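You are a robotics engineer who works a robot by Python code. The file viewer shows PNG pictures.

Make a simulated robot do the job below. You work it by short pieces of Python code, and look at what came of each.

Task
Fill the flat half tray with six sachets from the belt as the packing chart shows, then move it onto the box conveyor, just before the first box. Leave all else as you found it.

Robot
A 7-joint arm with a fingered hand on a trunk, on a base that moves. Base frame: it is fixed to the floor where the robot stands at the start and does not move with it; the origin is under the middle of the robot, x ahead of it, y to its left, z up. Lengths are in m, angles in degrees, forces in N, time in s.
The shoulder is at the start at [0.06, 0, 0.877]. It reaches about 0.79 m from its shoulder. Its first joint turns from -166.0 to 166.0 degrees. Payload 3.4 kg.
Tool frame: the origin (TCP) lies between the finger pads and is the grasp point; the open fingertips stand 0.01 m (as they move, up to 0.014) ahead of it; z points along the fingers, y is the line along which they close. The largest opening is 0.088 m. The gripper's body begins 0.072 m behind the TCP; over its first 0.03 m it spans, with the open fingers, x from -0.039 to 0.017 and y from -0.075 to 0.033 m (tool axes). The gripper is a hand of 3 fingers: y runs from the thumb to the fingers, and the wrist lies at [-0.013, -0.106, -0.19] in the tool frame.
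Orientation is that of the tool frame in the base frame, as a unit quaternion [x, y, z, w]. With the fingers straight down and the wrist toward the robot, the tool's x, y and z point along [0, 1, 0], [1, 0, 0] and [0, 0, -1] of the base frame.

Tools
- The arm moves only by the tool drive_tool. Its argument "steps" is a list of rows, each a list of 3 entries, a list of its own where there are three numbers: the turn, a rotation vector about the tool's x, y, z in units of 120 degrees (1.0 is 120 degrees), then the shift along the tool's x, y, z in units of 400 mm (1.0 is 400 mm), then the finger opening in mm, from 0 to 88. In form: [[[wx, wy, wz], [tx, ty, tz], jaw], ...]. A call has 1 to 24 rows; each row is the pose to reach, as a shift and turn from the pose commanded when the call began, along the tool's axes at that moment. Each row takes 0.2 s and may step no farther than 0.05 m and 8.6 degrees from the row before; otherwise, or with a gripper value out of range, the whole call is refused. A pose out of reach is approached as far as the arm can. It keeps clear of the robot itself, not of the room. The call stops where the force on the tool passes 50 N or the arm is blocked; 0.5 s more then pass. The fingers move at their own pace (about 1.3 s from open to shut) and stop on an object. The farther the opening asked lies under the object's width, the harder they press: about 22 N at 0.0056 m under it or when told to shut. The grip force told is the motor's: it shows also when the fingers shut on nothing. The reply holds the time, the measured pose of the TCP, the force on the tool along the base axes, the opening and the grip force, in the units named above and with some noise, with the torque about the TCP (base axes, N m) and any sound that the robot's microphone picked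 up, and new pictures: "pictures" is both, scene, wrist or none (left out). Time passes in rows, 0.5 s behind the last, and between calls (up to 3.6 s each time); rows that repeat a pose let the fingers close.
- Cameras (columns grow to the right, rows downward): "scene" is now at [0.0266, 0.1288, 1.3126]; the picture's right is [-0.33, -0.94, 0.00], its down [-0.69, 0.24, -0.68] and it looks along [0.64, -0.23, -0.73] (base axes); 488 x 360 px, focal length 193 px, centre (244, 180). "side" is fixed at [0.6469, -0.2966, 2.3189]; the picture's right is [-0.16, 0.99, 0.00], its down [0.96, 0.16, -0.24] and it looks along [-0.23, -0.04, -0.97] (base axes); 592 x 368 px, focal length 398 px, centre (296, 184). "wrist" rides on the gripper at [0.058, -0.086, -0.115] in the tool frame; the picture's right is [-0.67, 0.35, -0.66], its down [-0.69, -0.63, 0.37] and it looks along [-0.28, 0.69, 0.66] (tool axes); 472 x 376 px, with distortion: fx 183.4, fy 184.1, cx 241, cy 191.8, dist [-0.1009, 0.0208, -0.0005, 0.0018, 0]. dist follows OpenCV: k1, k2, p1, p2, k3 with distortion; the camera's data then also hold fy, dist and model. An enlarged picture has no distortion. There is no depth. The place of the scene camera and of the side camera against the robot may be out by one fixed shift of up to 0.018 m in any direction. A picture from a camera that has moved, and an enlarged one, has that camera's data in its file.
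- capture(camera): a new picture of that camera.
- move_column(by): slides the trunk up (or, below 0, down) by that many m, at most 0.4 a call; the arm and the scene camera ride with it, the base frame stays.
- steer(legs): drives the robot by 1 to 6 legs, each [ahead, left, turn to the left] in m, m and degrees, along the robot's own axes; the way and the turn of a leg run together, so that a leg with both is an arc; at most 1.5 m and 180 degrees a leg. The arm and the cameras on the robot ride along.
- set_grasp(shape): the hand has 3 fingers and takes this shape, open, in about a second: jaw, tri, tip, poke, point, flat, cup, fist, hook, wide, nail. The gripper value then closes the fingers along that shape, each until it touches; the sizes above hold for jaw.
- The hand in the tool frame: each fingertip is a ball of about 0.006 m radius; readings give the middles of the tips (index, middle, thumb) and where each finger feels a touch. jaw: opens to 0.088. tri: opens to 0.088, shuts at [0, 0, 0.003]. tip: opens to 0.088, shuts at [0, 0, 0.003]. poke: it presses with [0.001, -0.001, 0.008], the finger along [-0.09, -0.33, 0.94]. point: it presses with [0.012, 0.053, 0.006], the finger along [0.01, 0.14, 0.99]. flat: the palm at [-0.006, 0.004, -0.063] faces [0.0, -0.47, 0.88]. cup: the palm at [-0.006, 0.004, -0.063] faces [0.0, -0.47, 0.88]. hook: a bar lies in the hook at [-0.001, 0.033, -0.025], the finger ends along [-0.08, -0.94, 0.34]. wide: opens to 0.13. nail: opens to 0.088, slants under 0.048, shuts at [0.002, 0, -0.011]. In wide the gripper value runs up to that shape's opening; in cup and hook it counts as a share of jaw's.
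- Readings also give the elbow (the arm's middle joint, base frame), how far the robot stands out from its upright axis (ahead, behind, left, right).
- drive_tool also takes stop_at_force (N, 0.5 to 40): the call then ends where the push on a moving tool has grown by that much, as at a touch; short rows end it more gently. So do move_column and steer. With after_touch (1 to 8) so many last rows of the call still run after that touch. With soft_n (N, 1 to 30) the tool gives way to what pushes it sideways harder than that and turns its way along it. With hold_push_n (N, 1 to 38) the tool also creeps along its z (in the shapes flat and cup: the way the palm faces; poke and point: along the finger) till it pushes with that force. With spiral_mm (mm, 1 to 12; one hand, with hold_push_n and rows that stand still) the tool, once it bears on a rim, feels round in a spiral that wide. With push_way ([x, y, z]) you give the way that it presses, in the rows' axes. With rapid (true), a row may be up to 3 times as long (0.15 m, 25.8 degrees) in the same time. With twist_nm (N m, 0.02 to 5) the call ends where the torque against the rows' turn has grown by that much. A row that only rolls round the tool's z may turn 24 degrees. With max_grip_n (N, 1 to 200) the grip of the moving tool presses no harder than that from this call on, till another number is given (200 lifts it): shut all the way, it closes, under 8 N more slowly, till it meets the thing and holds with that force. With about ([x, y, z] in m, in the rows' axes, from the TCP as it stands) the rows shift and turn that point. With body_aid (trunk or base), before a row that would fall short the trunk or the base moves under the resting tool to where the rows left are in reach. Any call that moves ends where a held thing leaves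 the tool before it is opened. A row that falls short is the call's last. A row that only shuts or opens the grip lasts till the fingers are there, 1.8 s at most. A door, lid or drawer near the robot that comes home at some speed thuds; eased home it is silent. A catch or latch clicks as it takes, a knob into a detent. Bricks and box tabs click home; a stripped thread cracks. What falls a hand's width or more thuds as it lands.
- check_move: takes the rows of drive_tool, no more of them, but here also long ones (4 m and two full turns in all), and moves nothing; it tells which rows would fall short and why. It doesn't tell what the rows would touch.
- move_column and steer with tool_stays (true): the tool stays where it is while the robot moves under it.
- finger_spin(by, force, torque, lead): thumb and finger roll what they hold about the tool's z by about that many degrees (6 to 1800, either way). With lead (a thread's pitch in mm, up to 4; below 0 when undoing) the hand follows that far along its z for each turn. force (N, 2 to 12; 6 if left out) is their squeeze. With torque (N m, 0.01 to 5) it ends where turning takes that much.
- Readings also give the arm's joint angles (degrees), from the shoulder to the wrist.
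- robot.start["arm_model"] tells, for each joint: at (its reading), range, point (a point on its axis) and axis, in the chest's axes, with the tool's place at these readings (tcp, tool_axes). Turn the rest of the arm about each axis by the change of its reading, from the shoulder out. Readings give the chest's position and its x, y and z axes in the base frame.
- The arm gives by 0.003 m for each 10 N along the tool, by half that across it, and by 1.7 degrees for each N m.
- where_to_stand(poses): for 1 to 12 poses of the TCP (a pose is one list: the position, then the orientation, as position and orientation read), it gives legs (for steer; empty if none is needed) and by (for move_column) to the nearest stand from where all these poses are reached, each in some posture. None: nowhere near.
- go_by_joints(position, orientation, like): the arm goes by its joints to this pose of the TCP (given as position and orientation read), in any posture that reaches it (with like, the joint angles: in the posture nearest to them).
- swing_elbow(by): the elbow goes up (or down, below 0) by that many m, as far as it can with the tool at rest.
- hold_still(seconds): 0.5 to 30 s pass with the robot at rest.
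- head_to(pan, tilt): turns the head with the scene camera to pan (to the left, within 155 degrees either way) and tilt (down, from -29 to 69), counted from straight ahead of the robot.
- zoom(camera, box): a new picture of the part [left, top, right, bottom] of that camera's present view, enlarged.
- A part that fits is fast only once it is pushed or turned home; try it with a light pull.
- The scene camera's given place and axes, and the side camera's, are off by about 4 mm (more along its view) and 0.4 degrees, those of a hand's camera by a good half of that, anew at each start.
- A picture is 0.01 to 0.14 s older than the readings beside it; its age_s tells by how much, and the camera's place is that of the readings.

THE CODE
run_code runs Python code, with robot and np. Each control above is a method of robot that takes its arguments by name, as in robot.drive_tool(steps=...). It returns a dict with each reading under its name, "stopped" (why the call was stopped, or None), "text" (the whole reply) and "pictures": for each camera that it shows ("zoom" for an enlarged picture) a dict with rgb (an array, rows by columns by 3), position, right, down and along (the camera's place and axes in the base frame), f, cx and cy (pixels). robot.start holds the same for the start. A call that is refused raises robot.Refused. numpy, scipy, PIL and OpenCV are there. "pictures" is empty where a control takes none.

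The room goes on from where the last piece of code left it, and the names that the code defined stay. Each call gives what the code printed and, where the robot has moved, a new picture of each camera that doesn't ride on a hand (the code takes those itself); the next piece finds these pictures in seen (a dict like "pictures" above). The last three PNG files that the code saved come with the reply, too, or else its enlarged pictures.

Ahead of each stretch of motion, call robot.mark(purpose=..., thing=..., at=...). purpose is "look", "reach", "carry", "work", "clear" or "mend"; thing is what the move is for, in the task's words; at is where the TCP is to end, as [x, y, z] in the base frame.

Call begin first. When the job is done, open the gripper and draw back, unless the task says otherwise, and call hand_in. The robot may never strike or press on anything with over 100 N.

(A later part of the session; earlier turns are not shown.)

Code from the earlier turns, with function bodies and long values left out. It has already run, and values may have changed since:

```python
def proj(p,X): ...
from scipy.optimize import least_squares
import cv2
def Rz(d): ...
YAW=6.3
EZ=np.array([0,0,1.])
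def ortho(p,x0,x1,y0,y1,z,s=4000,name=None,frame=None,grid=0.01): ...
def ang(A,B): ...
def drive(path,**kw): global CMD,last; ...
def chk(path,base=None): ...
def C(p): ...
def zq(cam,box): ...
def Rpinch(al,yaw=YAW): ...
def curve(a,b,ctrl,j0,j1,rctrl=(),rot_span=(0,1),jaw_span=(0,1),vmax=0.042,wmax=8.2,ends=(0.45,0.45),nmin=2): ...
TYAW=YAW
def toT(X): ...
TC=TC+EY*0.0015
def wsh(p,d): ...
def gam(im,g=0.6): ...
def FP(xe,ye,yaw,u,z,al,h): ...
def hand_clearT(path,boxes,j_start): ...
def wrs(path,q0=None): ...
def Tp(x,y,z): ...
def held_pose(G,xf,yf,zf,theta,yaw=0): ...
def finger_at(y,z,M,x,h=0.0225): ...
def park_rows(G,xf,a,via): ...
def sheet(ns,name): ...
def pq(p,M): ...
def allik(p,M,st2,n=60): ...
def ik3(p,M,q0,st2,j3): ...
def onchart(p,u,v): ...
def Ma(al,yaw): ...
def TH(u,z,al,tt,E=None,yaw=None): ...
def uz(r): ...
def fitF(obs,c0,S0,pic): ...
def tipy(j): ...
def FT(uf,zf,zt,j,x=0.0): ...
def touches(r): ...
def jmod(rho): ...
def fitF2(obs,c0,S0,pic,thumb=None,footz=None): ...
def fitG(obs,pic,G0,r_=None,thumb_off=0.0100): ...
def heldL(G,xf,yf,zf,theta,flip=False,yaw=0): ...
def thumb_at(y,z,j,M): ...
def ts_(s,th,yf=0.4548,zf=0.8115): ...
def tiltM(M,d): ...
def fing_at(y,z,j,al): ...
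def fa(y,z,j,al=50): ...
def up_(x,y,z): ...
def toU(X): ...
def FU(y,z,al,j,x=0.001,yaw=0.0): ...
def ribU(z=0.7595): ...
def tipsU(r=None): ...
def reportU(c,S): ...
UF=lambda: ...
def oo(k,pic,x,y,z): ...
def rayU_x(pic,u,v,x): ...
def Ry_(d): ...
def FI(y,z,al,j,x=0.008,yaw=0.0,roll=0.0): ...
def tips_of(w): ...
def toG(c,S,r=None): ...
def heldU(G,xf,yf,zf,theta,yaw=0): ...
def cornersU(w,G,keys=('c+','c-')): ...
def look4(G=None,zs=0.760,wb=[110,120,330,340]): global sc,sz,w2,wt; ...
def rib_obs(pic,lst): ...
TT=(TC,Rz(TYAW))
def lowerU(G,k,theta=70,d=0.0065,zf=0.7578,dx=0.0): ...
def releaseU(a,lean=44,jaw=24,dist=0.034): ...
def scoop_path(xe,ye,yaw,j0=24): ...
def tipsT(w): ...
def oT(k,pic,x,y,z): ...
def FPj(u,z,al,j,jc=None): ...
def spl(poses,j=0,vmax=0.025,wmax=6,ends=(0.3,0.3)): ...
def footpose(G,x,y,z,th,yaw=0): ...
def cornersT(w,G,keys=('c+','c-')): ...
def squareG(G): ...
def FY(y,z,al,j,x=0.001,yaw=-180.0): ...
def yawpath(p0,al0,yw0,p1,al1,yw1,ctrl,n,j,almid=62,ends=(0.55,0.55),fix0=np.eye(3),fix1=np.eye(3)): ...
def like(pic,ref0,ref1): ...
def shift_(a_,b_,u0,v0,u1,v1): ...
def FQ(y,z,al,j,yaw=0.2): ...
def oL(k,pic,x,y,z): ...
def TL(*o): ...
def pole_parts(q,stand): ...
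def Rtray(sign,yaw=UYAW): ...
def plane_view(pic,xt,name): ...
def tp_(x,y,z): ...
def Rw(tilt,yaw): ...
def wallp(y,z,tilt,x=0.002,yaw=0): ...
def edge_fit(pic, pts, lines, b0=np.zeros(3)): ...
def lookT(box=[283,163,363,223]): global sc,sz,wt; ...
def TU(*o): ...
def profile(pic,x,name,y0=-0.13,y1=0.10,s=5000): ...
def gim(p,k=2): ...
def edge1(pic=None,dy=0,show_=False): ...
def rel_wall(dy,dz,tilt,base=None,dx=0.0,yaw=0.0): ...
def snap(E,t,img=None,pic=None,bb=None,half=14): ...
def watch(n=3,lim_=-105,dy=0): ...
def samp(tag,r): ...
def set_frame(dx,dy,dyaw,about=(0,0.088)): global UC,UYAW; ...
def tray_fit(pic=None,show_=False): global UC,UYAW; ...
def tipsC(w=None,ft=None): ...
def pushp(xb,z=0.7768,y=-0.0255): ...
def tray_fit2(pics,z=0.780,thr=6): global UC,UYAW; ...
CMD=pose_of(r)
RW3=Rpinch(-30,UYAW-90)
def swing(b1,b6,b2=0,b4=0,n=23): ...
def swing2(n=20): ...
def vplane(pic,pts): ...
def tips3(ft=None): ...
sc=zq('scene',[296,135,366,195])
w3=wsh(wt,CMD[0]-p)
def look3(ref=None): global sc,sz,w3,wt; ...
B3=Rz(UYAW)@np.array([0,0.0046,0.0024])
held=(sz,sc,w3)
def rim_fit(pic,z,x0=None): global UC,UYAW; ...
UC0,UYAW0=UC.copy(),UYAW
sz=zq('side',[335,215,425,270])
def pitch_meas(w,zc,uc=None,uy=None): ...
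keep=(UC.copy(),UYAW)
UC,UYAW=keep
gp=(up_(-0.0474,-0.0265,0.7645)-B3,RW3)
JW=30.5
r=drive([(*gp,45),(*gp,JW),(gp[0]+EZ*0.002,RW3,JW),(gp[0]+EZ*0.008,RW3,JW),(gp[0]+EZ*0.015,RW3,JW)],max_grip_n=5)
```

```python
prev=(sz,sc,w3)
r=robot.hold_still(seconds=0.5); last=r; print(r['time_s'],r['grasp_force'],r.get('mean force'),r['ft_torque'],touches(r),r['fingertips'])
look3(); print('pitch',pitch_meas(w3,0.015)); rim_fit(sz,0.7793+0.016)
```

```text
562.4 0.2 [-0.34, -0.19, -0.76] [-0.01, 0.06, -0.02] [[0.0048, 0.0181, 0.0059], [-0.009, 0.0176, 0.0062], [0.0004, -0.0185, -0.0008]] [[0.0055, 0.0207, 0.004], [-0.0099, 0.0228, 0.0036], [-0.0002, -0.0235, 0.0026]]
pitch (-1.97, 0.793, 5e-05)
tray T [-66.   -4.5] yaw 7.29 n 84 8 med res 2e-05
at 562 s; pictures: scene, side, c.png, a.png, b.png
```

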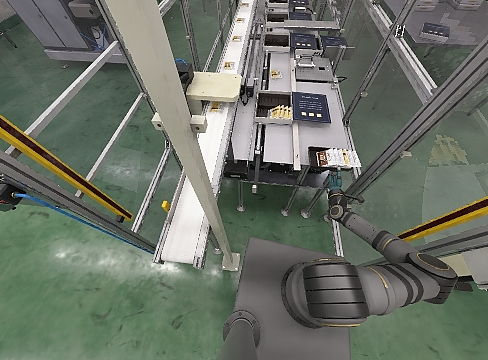

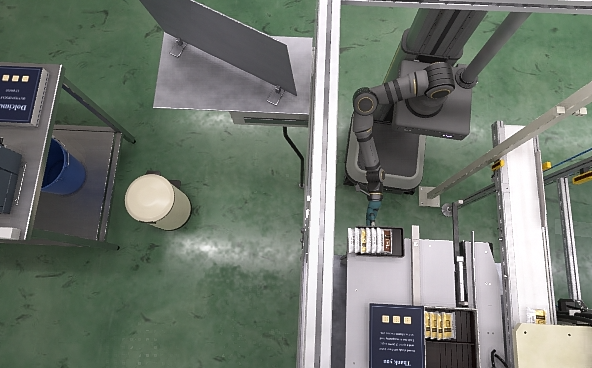

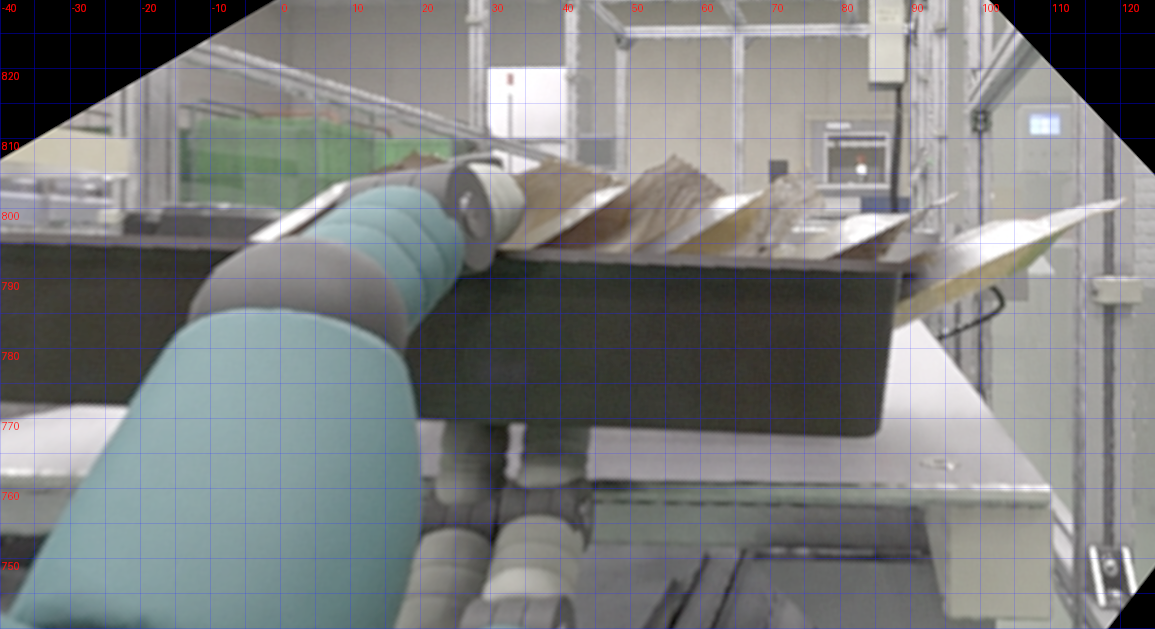

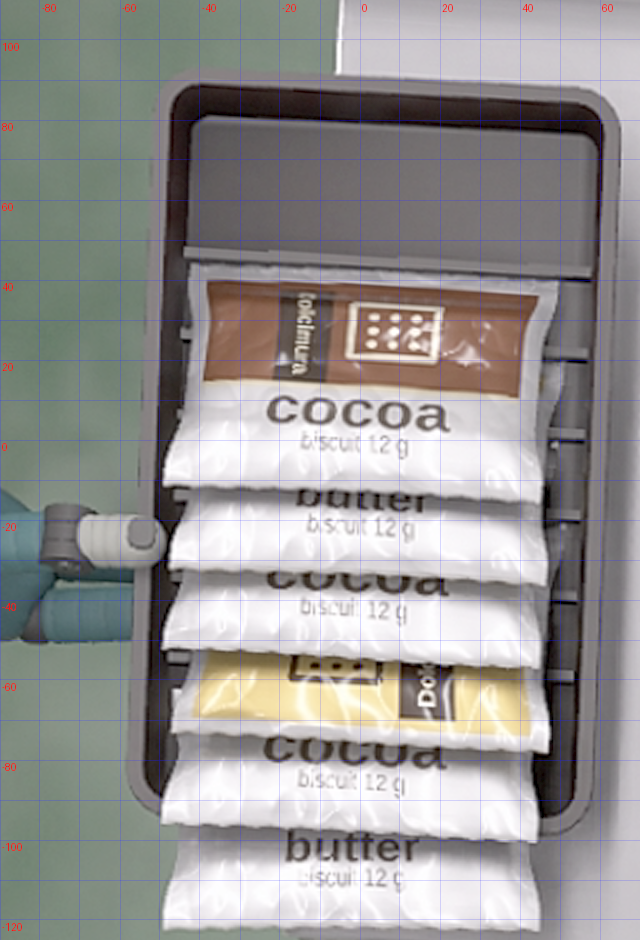

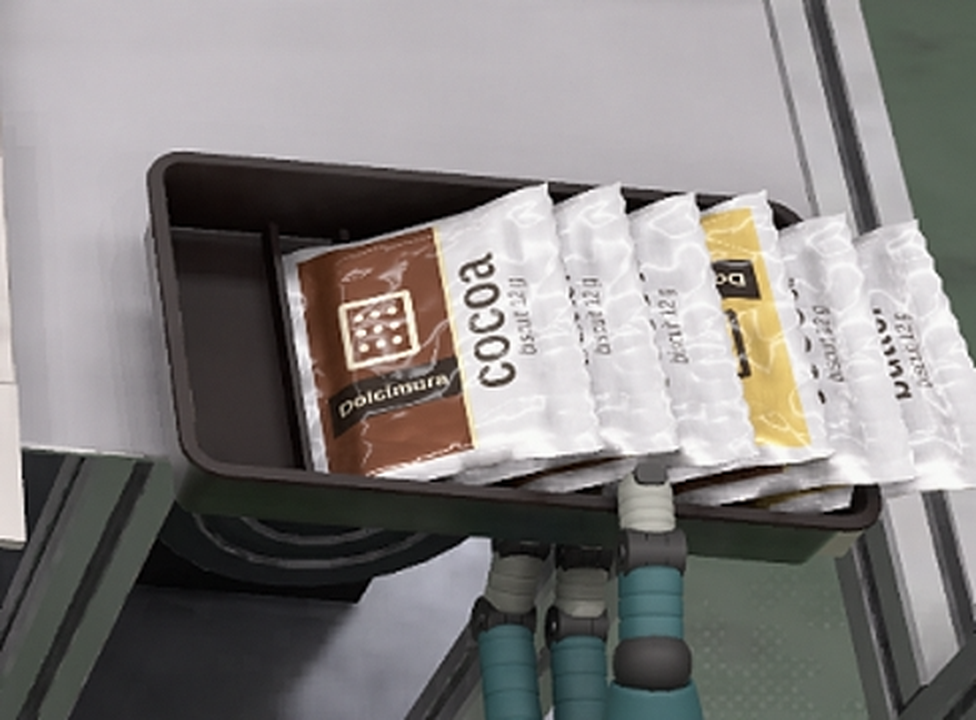

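```python
robot.mark(purpose='mend',thing='half tray: set it down, sachet 1 dips',at=gp[0].tolist())
r=drive([(gp[0]+EZ*0.005,RW3,JW),(gp[0]+EZ*0.0006,RW3,JW),(gp[0]+EZ*0.0004,RW3,46)])
print(touches(r),r['fingertips'])
look3(); print('pitch',pitch_meas(w3,0.0)); rim_fit(sz,0.7793)
```

```text
{'time_s': 564.0, 'position': [0.4038, -0.0511, 0.7627], 'orientation': [-0.371, 0.335, -0.576, 0.647], 'ft_force': [-0.5, -0.1, 0.3], 'gripper_width': 0.0451, 'grasp_force': 0.1, 'joint angles': [75.4, 103.1, 48.1, 95.0, -68.3, -39.5, 148.1], 'stopped': None}
[None, None, None] [[0.0051, 0.0286, 0.003], [-0.0078, 0.0295, 0.0031], [-0.0008, -0.0291, 0.0019]]
pitch (-0.06, 0.7772, 9e-05)
tray T [-69.    0.3] yaw 12.97 n 84 10 med res 0.0
at 564 s; pictures: scene, side, c.png, a.png, b.png
```

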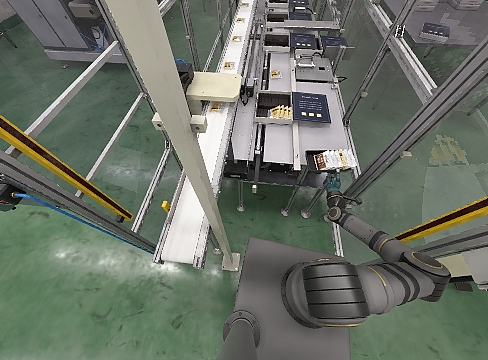

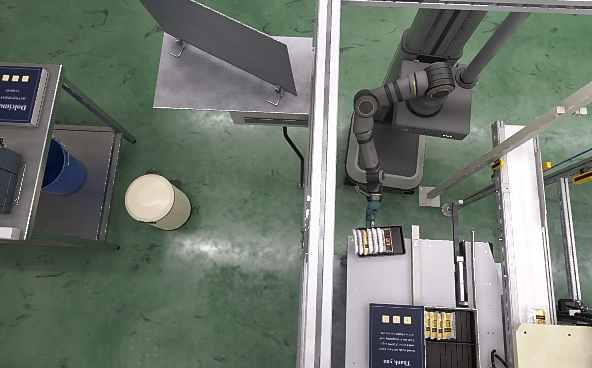

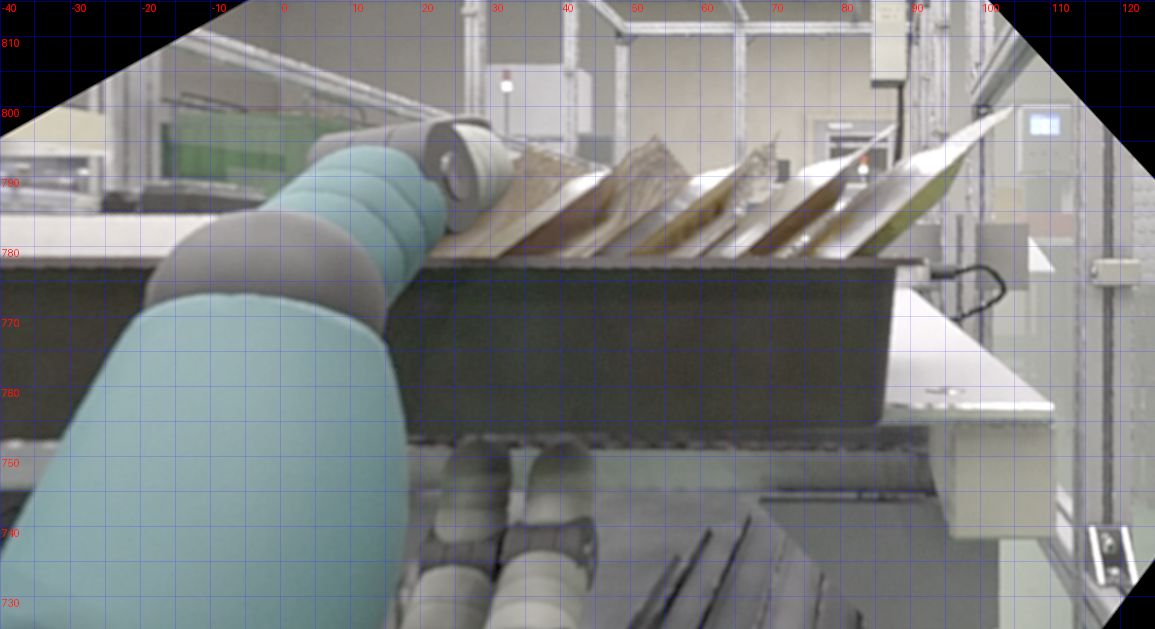

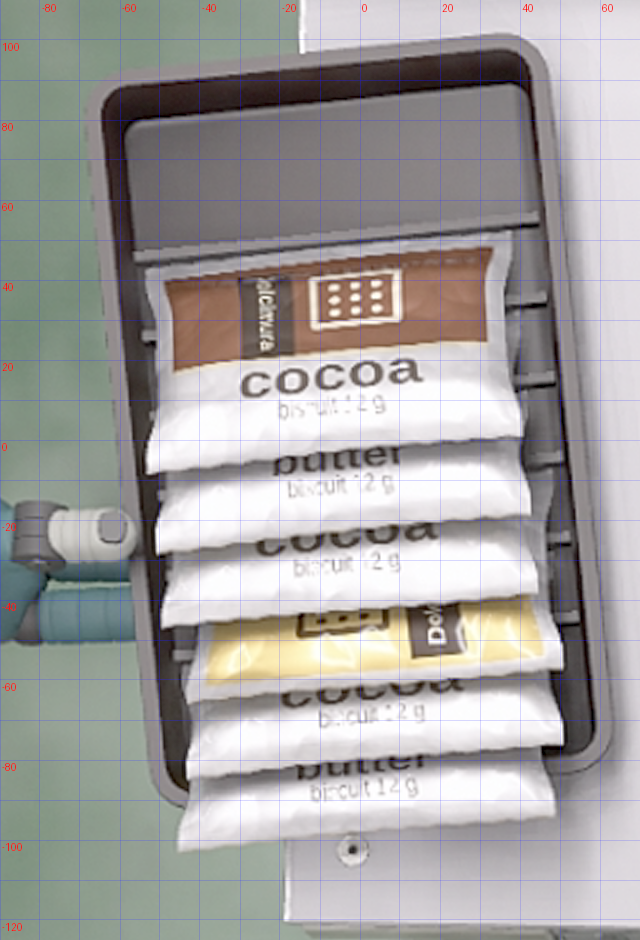

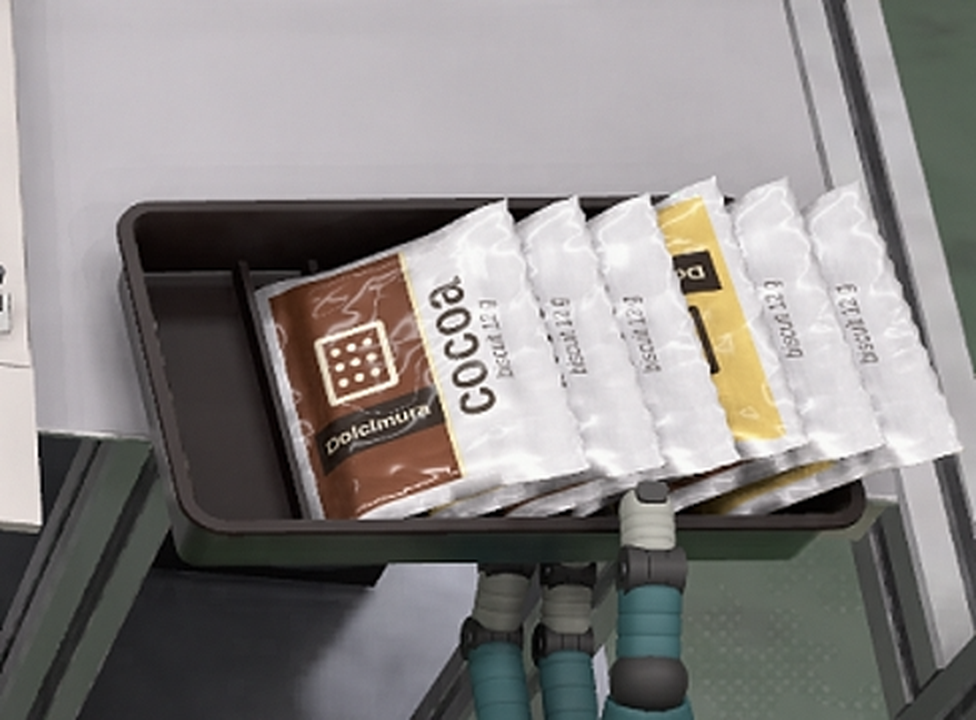

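```python
BETA=27
RW=Rpinch(-BETA,UYAW-90); gp=(up_(-0.0484,-0.0300,0.7645)-B3,RW)
def carry_path(a,yaw_t,beta,dyl=0.0,top=0.092,zend=0.0,n=None):
    # a: present pose; ends with the tray square in the lane, TCP at the same x_T
    Tt=toT(gp[0]+B3); M1=Rpinch(-beta,yaw_t-90); p1=tp_(-0.0675-0.0484,0.2535-0.030+dyl,0.7645+zend)-B3
    c=[np.r_[a[0][:2],gp[0][2]+top*1.25],a[0]*0.75+p1*0.25,a[0]*0.1+p1*0.9,np.r_[p1[:2],gp[0][2]+top*1.25]]; c[1][2]=c[2][2]=gp[0][2]+top*1.03
    return curve(a,(p1,M1),c,0,0,vmax=0.046,ends=(0.3,0.2),rot_span=(0.15,0.8))
cp=carry_path((gp[0]+EZ*0.007,RW),YAW,BETA)
print(len(cp),chk([(*gp,46)]+cp)); print(np.array([toT(w[0]+B3) for w in cp]).round(3))
robot.mark(purpose='carry',thing='half tray onto the box conveyor',at=cp[-1][0].tolist())
r=drive([(*gp,46)]); print(touches(r),[(toU(t)*1000).round(1) for t in tips3()])
look3(); print('pitch',pitch_meas(w3,0.0))
```

```text
11 every row is in reach
fingertips at the last pose, as now bent (base frame): [[0.389, 0.199, 0.739], [0.388, 0.213, 0.739], [0.362, 0.201, 0.791]]
[[-0.114 -0.035  0.784]
 [-0.114 -0.029  0.813]
 [-0.114 -0.001  0.843]
 [-0.114  0.04   0.855]
 [-0.115  0.082  0.859]
 [-0.115  0.124  0.859]
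 [-0.115  0.166  0.855]
 [-0.116  0.205  0.838]
 [-0.116  0.222  0.8  ]
 [-0.116  0.223  0.773]
 [-0.116  0.224  0.764]]
{'time_s': 565.0, 'position': [0.4033, -0.0557, 0.7612], 'orientation': [-0.406, 0.326, -0.529, 0.67], 'ft_force': [-0.5, 0.3, 0.3], 'gripper_width': 0.0449, 'grasp_force': 0.2, 'joint angles': [74.9, 98.4, 46.4, 93.1, -79.4, -34.7, 161.9], 'stopped': None}
[None, None, None] [array([-33.3, -35.6, 740.6]), array([-32.2, -22.2, 739.6]), array([-60.4, -30. , 792. ])]
pitch (-0.28, 0.7777, 7e-05)
at 565 s; pictures: scene, side, c.png, a.png, b.png
```

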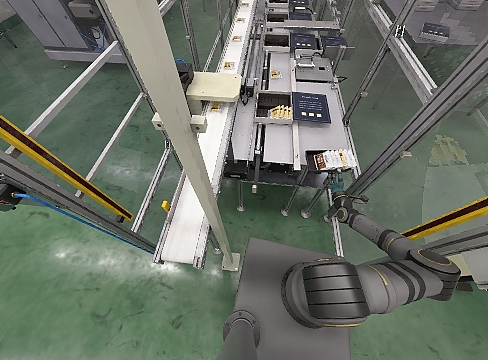

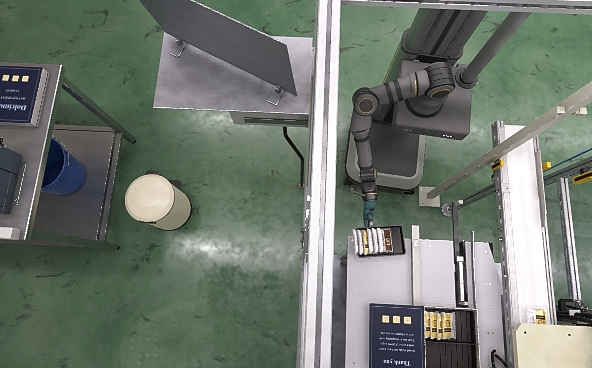

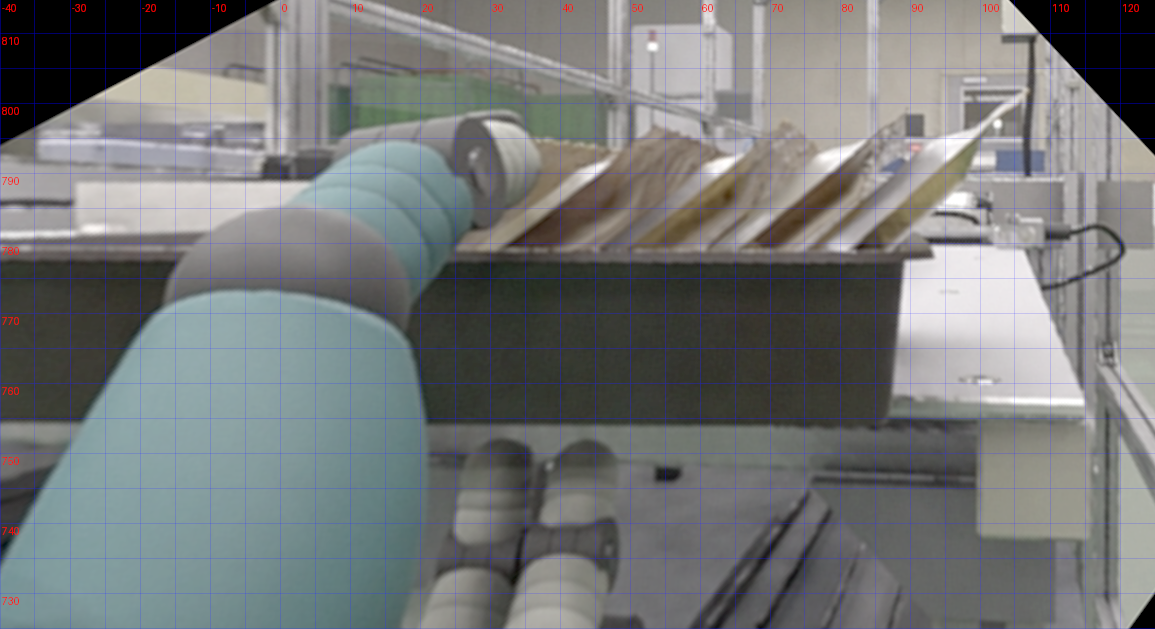

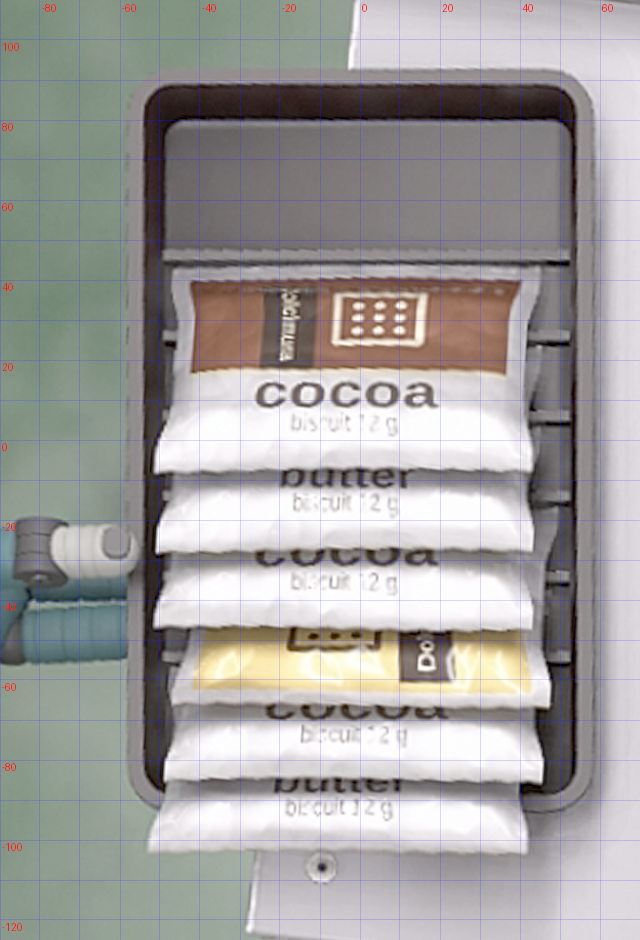

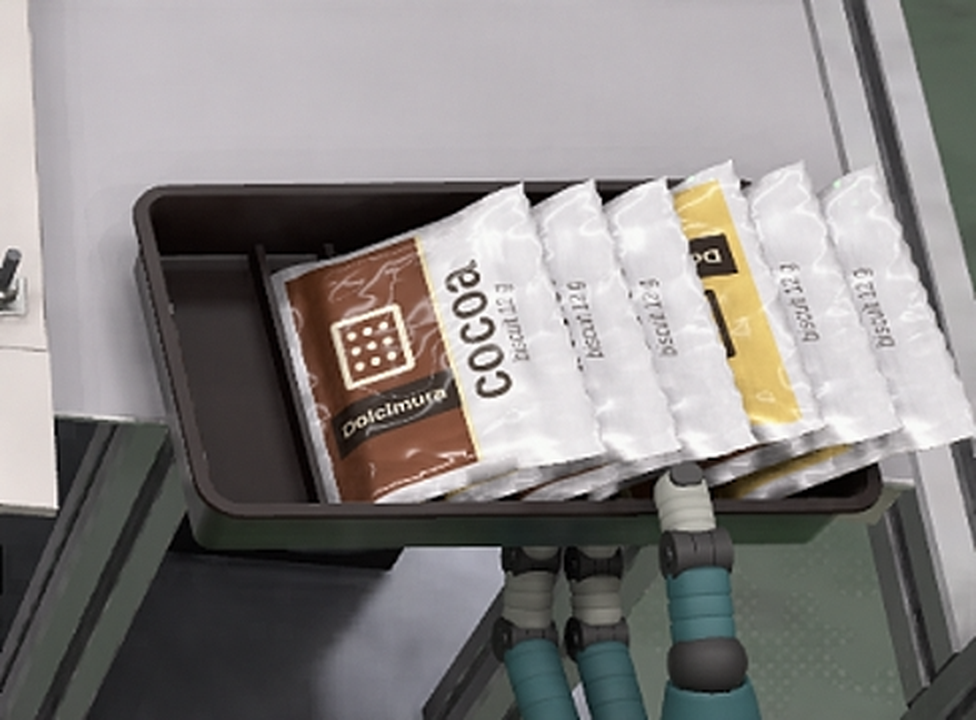

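```python
look3()
print(last['text'])
```

```text
time_s: 565.0
position: [0.4033, -0.0557, 0.7612]
orientation: [-0.406, 0.326, -0.529, 0.67]
ft_force: [-0.5, 0.3, 0.3]
ft_torque: [0.02, 0.0, 0.01]
gripper_width: 0.0449
grasp_force: 0.2
shape: wide
fingertips: [[0.0056, 0.0282, 0.0026], [-0.0078, 0.0295, 0.0031], [0.0, -0.03, 0.0018]]
joint angles: [74.9, 98.4, 46.4, 93.1, -79.4, -34.7, 161.9]
elbow: [-0.0261, -0.1669, 0.9839]
joints allow a turn about the tool's z of: [0.0, -110.0]
trunk travel left (down, up): [-0.518, 0.072]
robot x, y, heading: [-0.1746, 0.0757, 0.2]
stands out: [0.605, 0.27, 0.279, 0.301]
chest position: [-0.1753, 0.0731, 1.0469]
chest axes: [[1.0, 0.003, 0.0003], [-0.003, 1.0, 0.0001], [-0.0003, -0.0001, 1.0]]
head pan, tilt: [11.9, 57.9]
at 565 s; pictures: c.png, a.png, b.png
```

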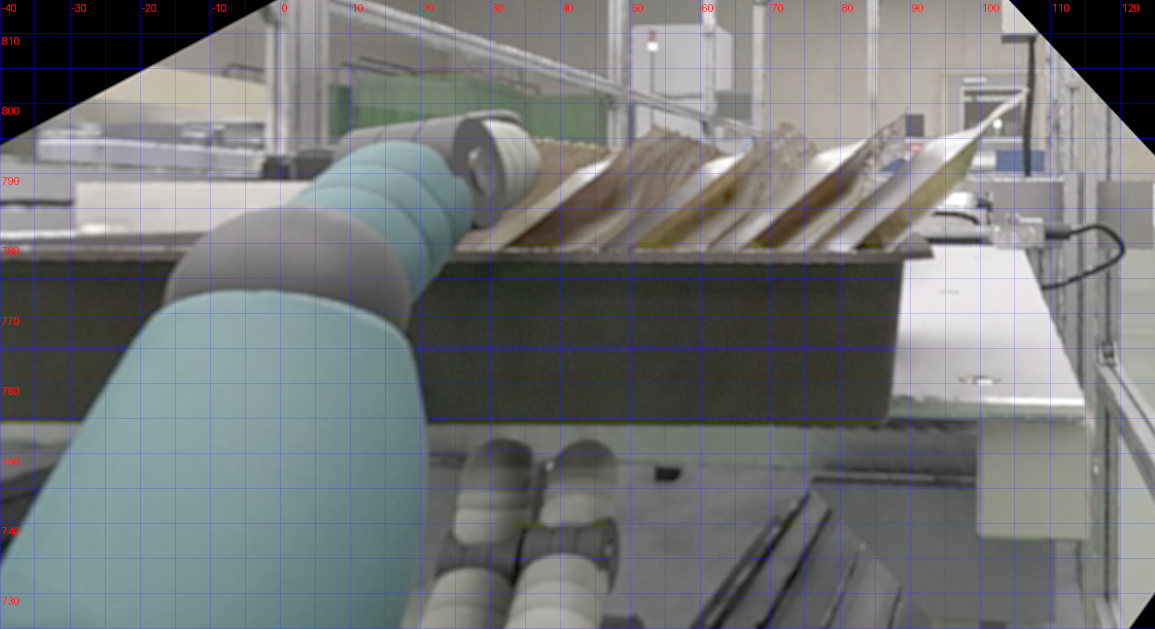

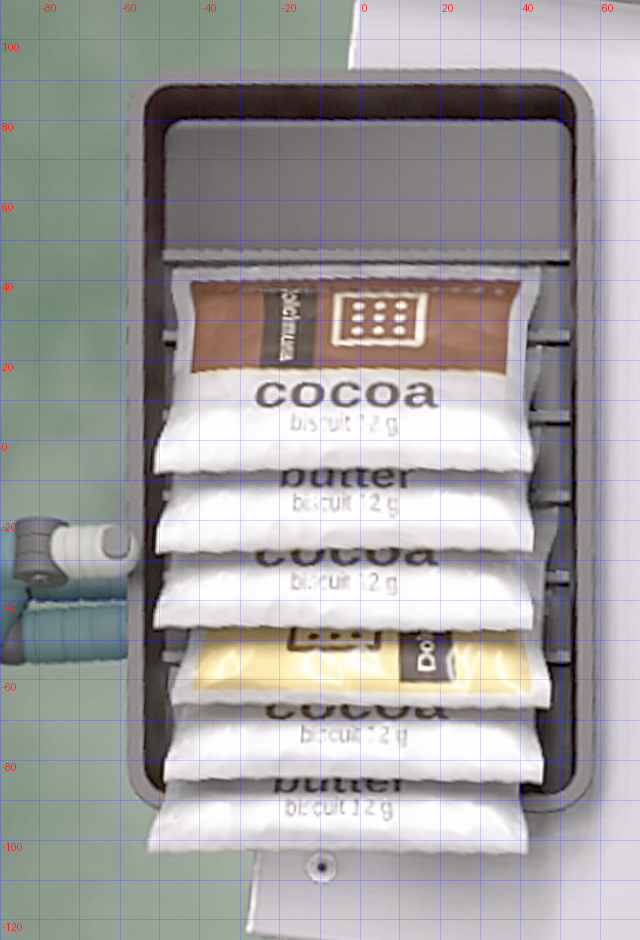

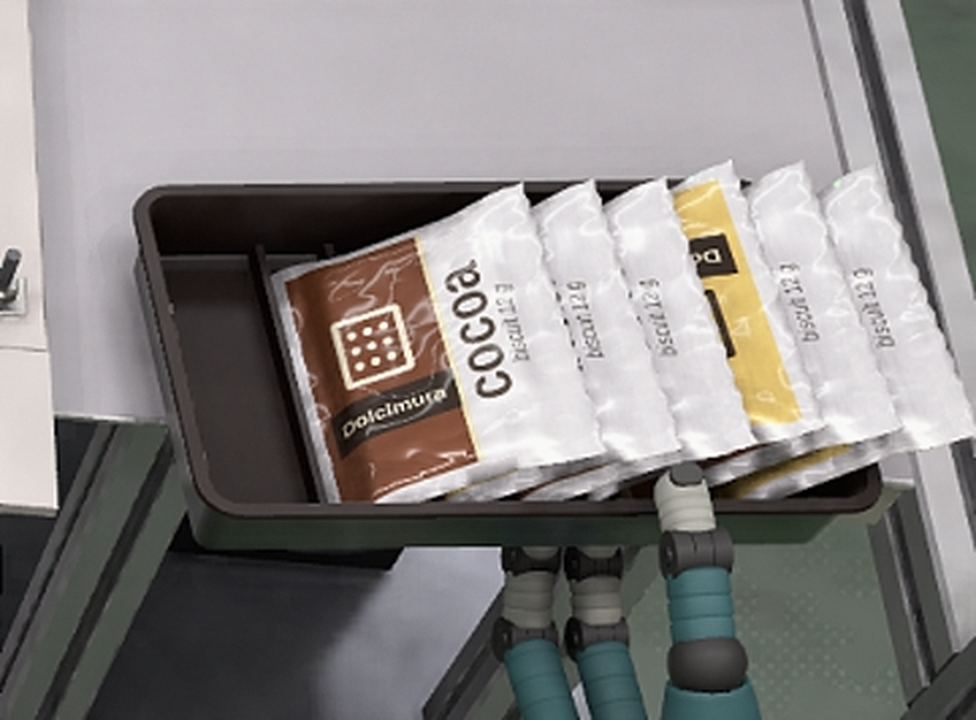

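```python
from PIL import Image
r1=robot.capture(camera='scene'); r2=robot.capture(camera='side'); r3=robot.capture(camera='wrist')
for r_,k in ((r1,'scene'),(r2,'side'),(r3,'wrist')):
    a=r_['pictures'][k]['rgb']; Image.fromarray(a).resize((a.shape[1]*2,a.shape[0]*2),Image.LANCZOS).save(k+'_.png')
print(r3['text'][:300])
```

```text
taken
at 565 s; pictures: scene_.png, side_.png, wrist_.png
```

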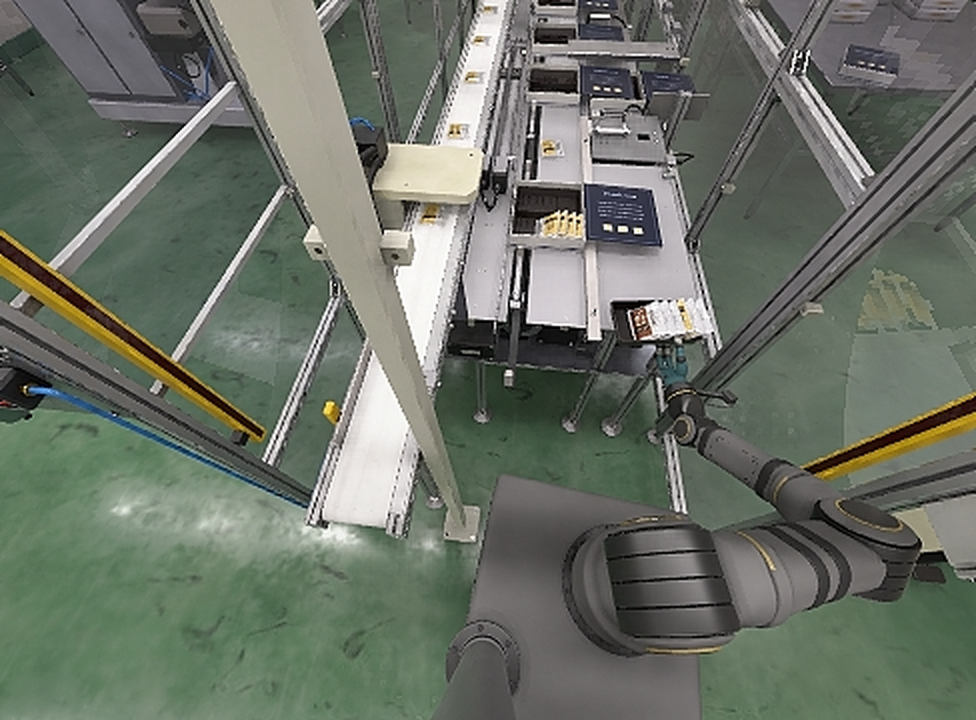

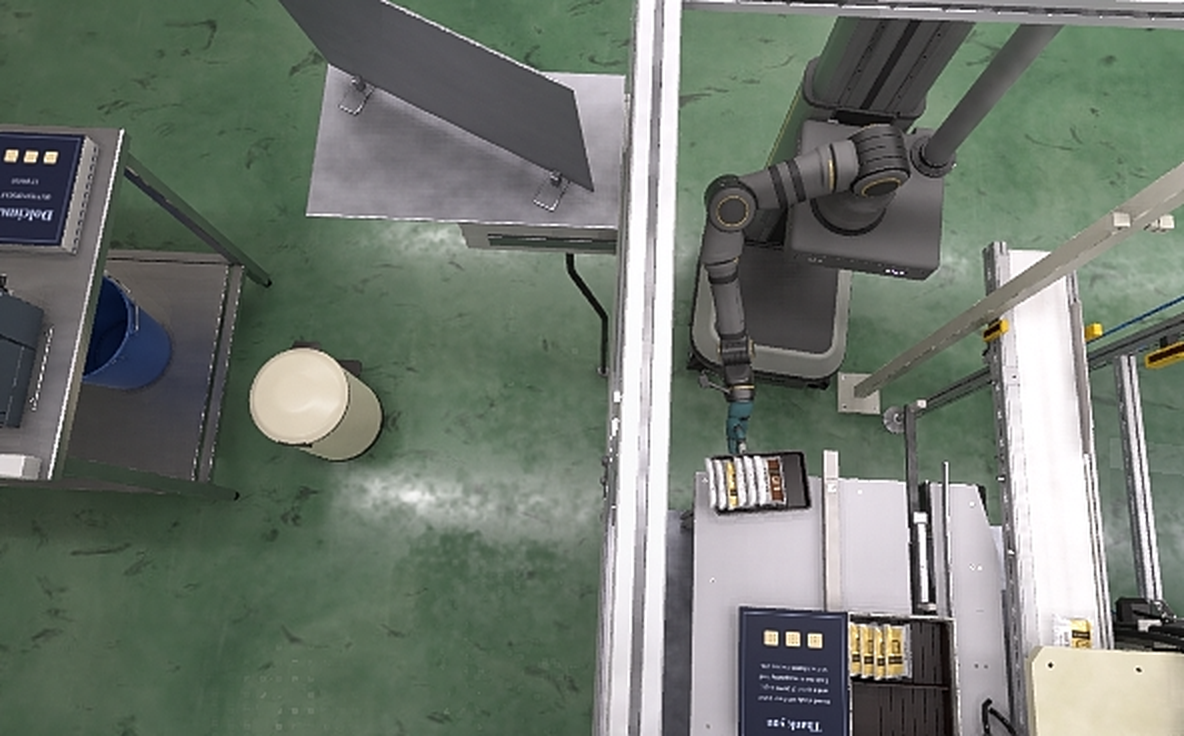

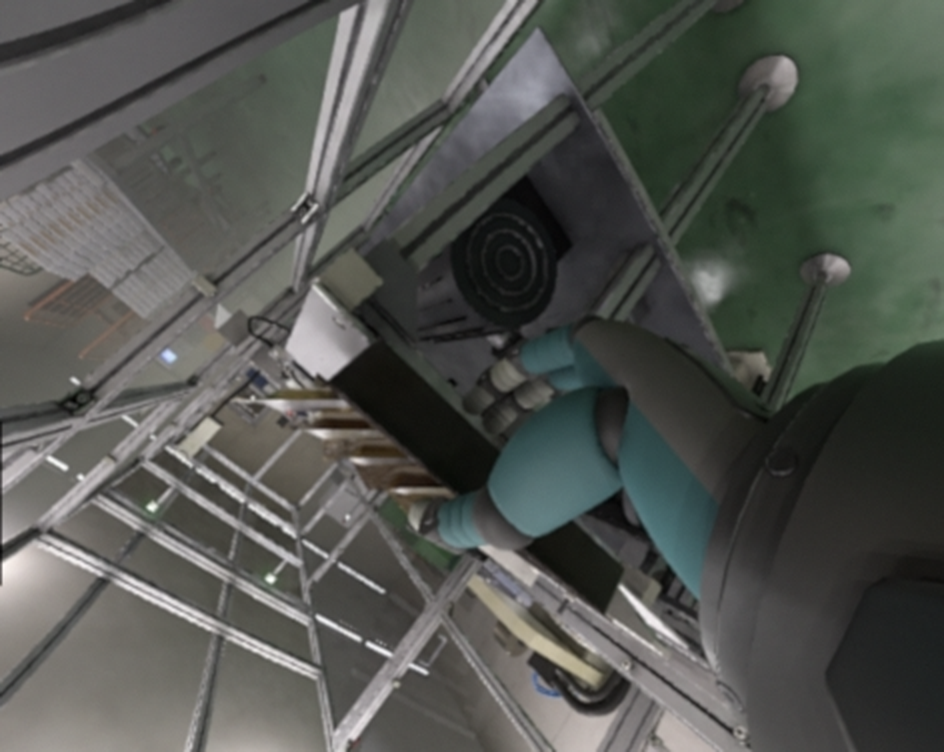

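```python
a=(gp[0]+EZ*0.007,RW)
P=carry_path(a,YAW,BETA,dyl=0,top=0.092,zend=0.0)
for w in P: print(toT(w[0]+B3).round(4), round(ang(w[1],RW),1))
q0=np.array(last['joint_angles']) if 'joint_angles' in last else None
print([k for k in last.keys()])
print(TC,TYAW,TT)
print(chk([(*a,46)]+[(w[0],w[1],46) for w in P]))
```

```text
[-0.1136 -0.0347  0.7842] 0.0
[-0.1136 -0.0288  0.8131] 0.0
[-0.1139 -0.0006  0.8434] 0.6
[-0.1143  0.0398  0.8554] 1.8
[-0.1146  0.082   0.8594] 3.0
[-0.115   0.1243  0.8595] 4.1
[-0.1154  0.1664  0.855 ] 5.3
[-0.1157  0.2048  0.8383] 6.6
[-0.1159  0.2216  0.8004] 6.7
[-0.1159  0.2234  0.773 ] 6.7
[-0.1159  0.2235  0.7645] 6.7
['stopped', 'text', 'time_s', 'position', 'orientation', 'ft_force', 'ft_torque', 'gripper_width', 'grasp_force', 'shape', 'fingertips', 'joint angles', 'elbow', "joints allow a turn about the tool's z of", 'trunk travel left (down, up)', 'robot x, y, heading', 'stands out', 'chest position', 'chest axes', 'head pan, tilt', 'pictures']
[ 0.5133 -0.004   0.    ] 6.3 (array([ 0.5133, -0.004 ,  0.    ]), array([[ 0.994 , -0.1097,  0.    ],
       [ 0.1097,  0.994 ,  0.    ],
       [ 0.    ,  0.    ,  1.    ]]))
every row is in reach
fingertips at the last pose, as now bent (base frame): [[0.389, 0.199, 0.739], [0.388, 0.213, 0.739], [0.362, 0.201, 0.791]]
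at 565 s; pictures: scene, side
```

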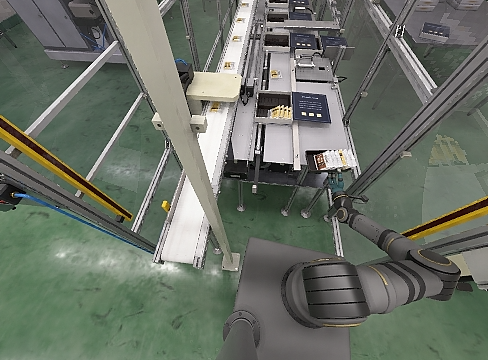

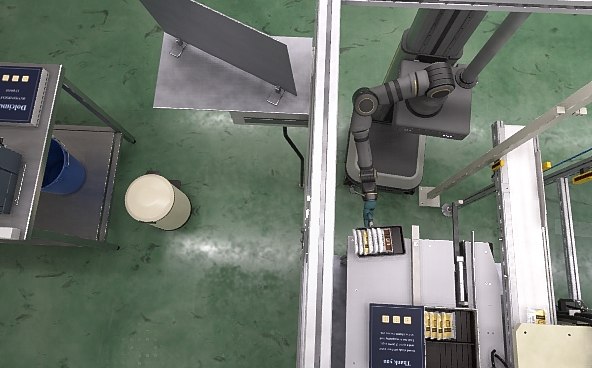

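```python
u,v=proj(C(seen['side']),tp_(0.03,0.2,0.753)); zl=zq('side',[int(u-75),int(v-55),int(u+75),int(v+55)])
gam(ortho(zl,-0.2,0.25,-0.12,0.45,0.7528,s=1800,frame=TT)).save('a.png')
```

```text
at 565 s; pictures: a.png
```

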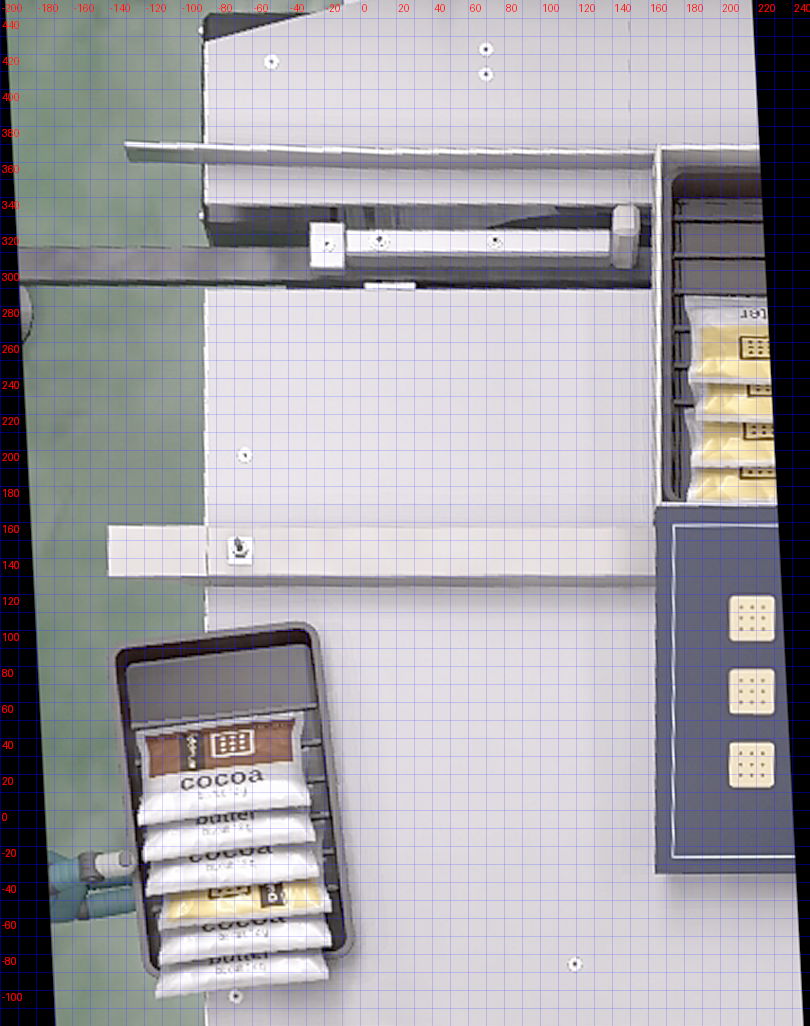

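```python
robot.mark(purpose='carry',thing='the filled half tray, onto the box conveyor',at=[float(v) for v in P[-1][0].round(3)])
last=drive([(*gp,0),(gp[0]+EZ*0.002,RW,0),(gp[0]+EZ*0.007,RW,0)],max_grip_n=2.6)
print(last['text'])
look3()
print(pitch_meas(w3,0.007))
uc0,uy0=UC.copy(),UYAW
rim_fit(sz,0.787)
```

```text
{'time_s': 566.7, 'position': [0.4039, -0.0551, 0.7694], 'orientation': [-0.408, 0.327, -0.529, 0.669], 'ft_force': [0.3, -0.7, -0.7], 'gripper_width': 0.0295, 'grasp_force': 1.9, 'joint angles': [75.4, 97.4, 46.9, 94.5, -78.3, -34.2, 161.1], 'stopped': None}
time_s: 566.7
position: [0.4039, -0.0551, 0.7694]
orientation: [-0.408, 0.327, -0.529, 0.669]
ft_force: [0.3, -0.7, -0.7]
ft_torque: [-0.01, 0.05, 0.02]
gripper_width: 0.0295
grasp_force: 1.9
shape: wide
fingertips: [[0.005, 0.02, 0.004], [-0.0087, 0.0201, 0.0028], [-0.0003, -0.0225, 0.0023]]
touch: [[0.0049, 0.0153, 0.006], [-0.0091, 0.0154, 0.0049], [0.0005, -0.0172, -0.0009]]
joint angles: [75.4, 97.4, 46.9, 94.5, -78.3, -34.2, 161.1]
elbow: [-0.0272, -0.1665, 0.9858]
joints allow a turn about the tool's z of: [0.0, -110.0]
trunk travel left (down, up): [-0.518, 0.072]
robot x, y, heading: [-0.1746, 0.0757, 0.2]
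stands out: [0.602, 0.27, 0.279, 0.303]
chest position: [-0.1752, 0.073, 1.0469]
chest axes: [[1.0, 0.003, 0.0003], [-0.003, 1.0, 0.0001], [-0.0002, -0.0001, 1.0]]
head pan, tilt: [11.9, 57.9]
(-0.13, 0.7847, 2e-05)
tray T [-68.    0.1] yaw 13.22 n 89 15 med res 1e-05
at 567 s; pictures: scene, side, c.png, a.png, b.png
```

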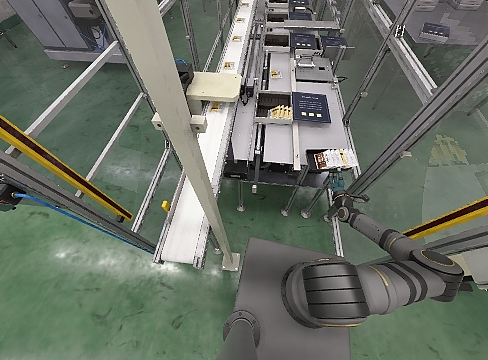

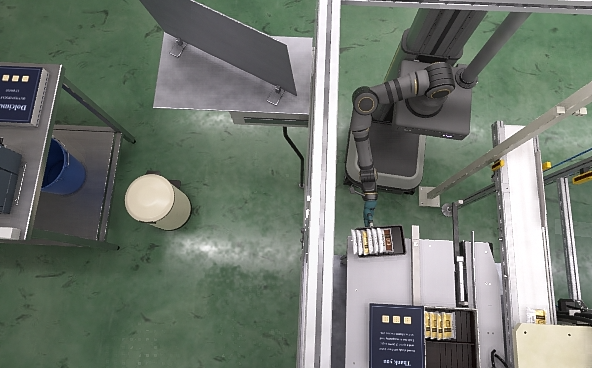

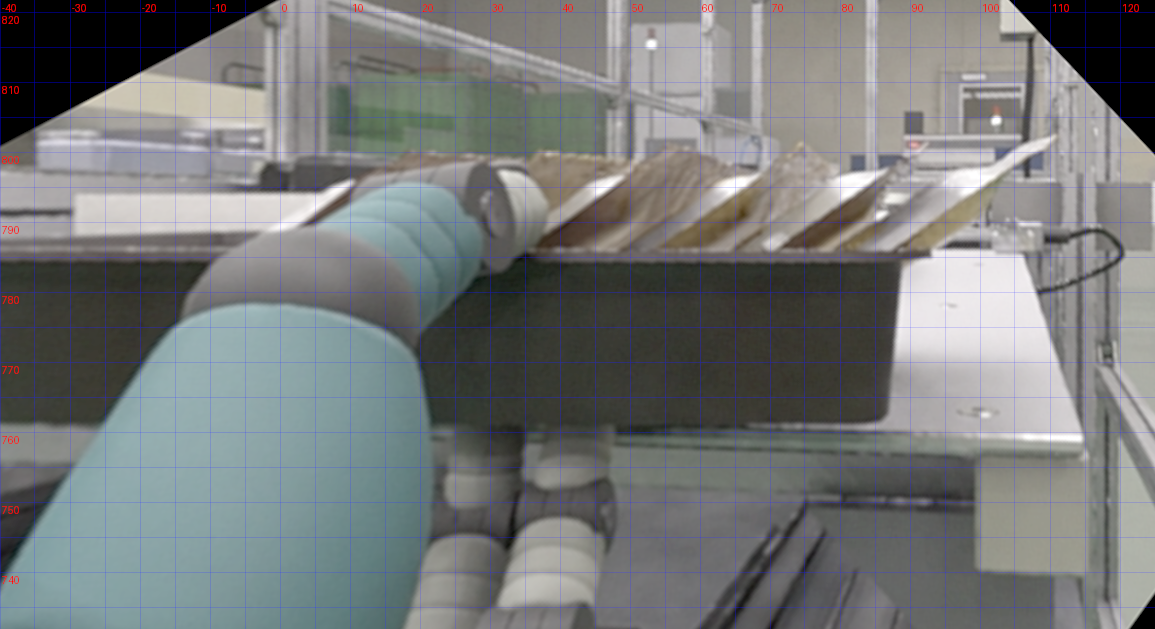

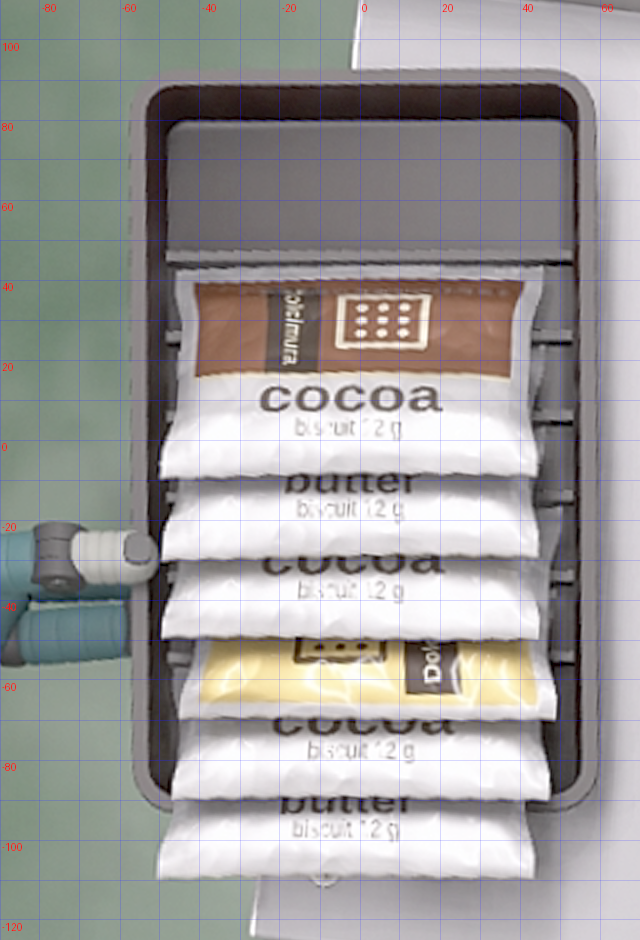

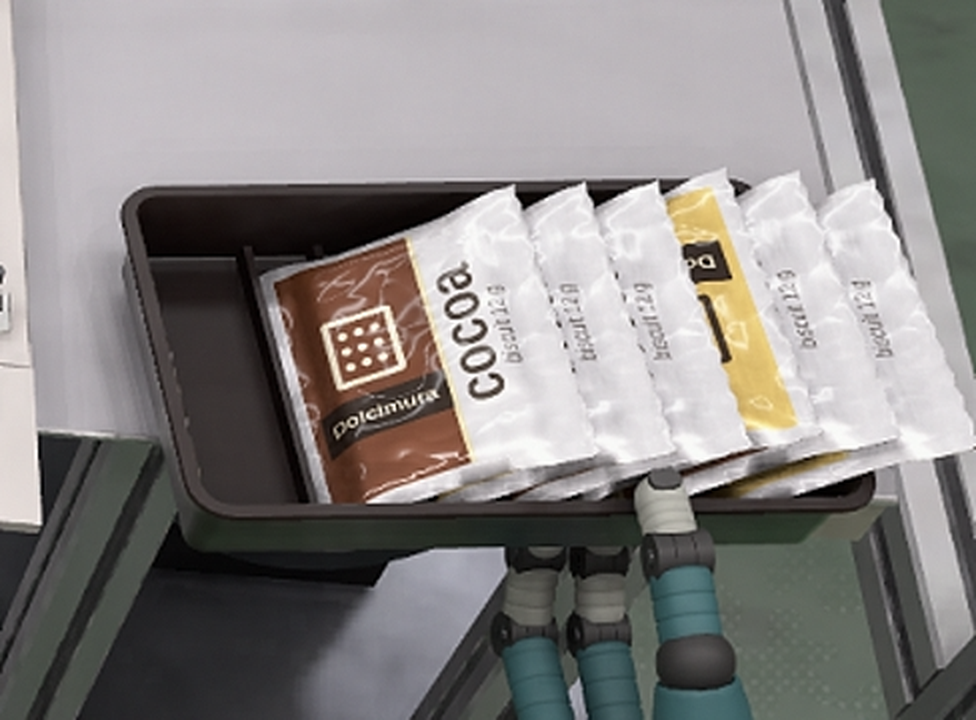

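```python
print(last['ft_torque'], tips3())
for t in tips3(): print(toU(t).round(4))
for t in touches(last): print(toU(CMD[0]+B3+CMD[1]@np.array(t)).round(4))
gam(ortho(sc,-0.09,0.08,-0.125,0.11,0.7863,s=4000,frame=UF())).save('b.png')
```

```text
[-0.01, 0.05, 0.02] [array([ 0.4177, -0.0534,  0.7555]), array([ 0.4137, -0.0403,  0.7549]), array([ 0.3963, -0.053 ,  0.7926])]
[-0.0369 -0.0345  0.7555]
[-0.0378 -0.0208  0.7549]
[-0.0576 -0.0292  0.7926]
[-0.0372 -0.0344  0.7606]
[-0.0381 -0.0204  0.76  ]
[-0.0581 -0.0299  0.7864]
at 567 s; pictures: b.png
```

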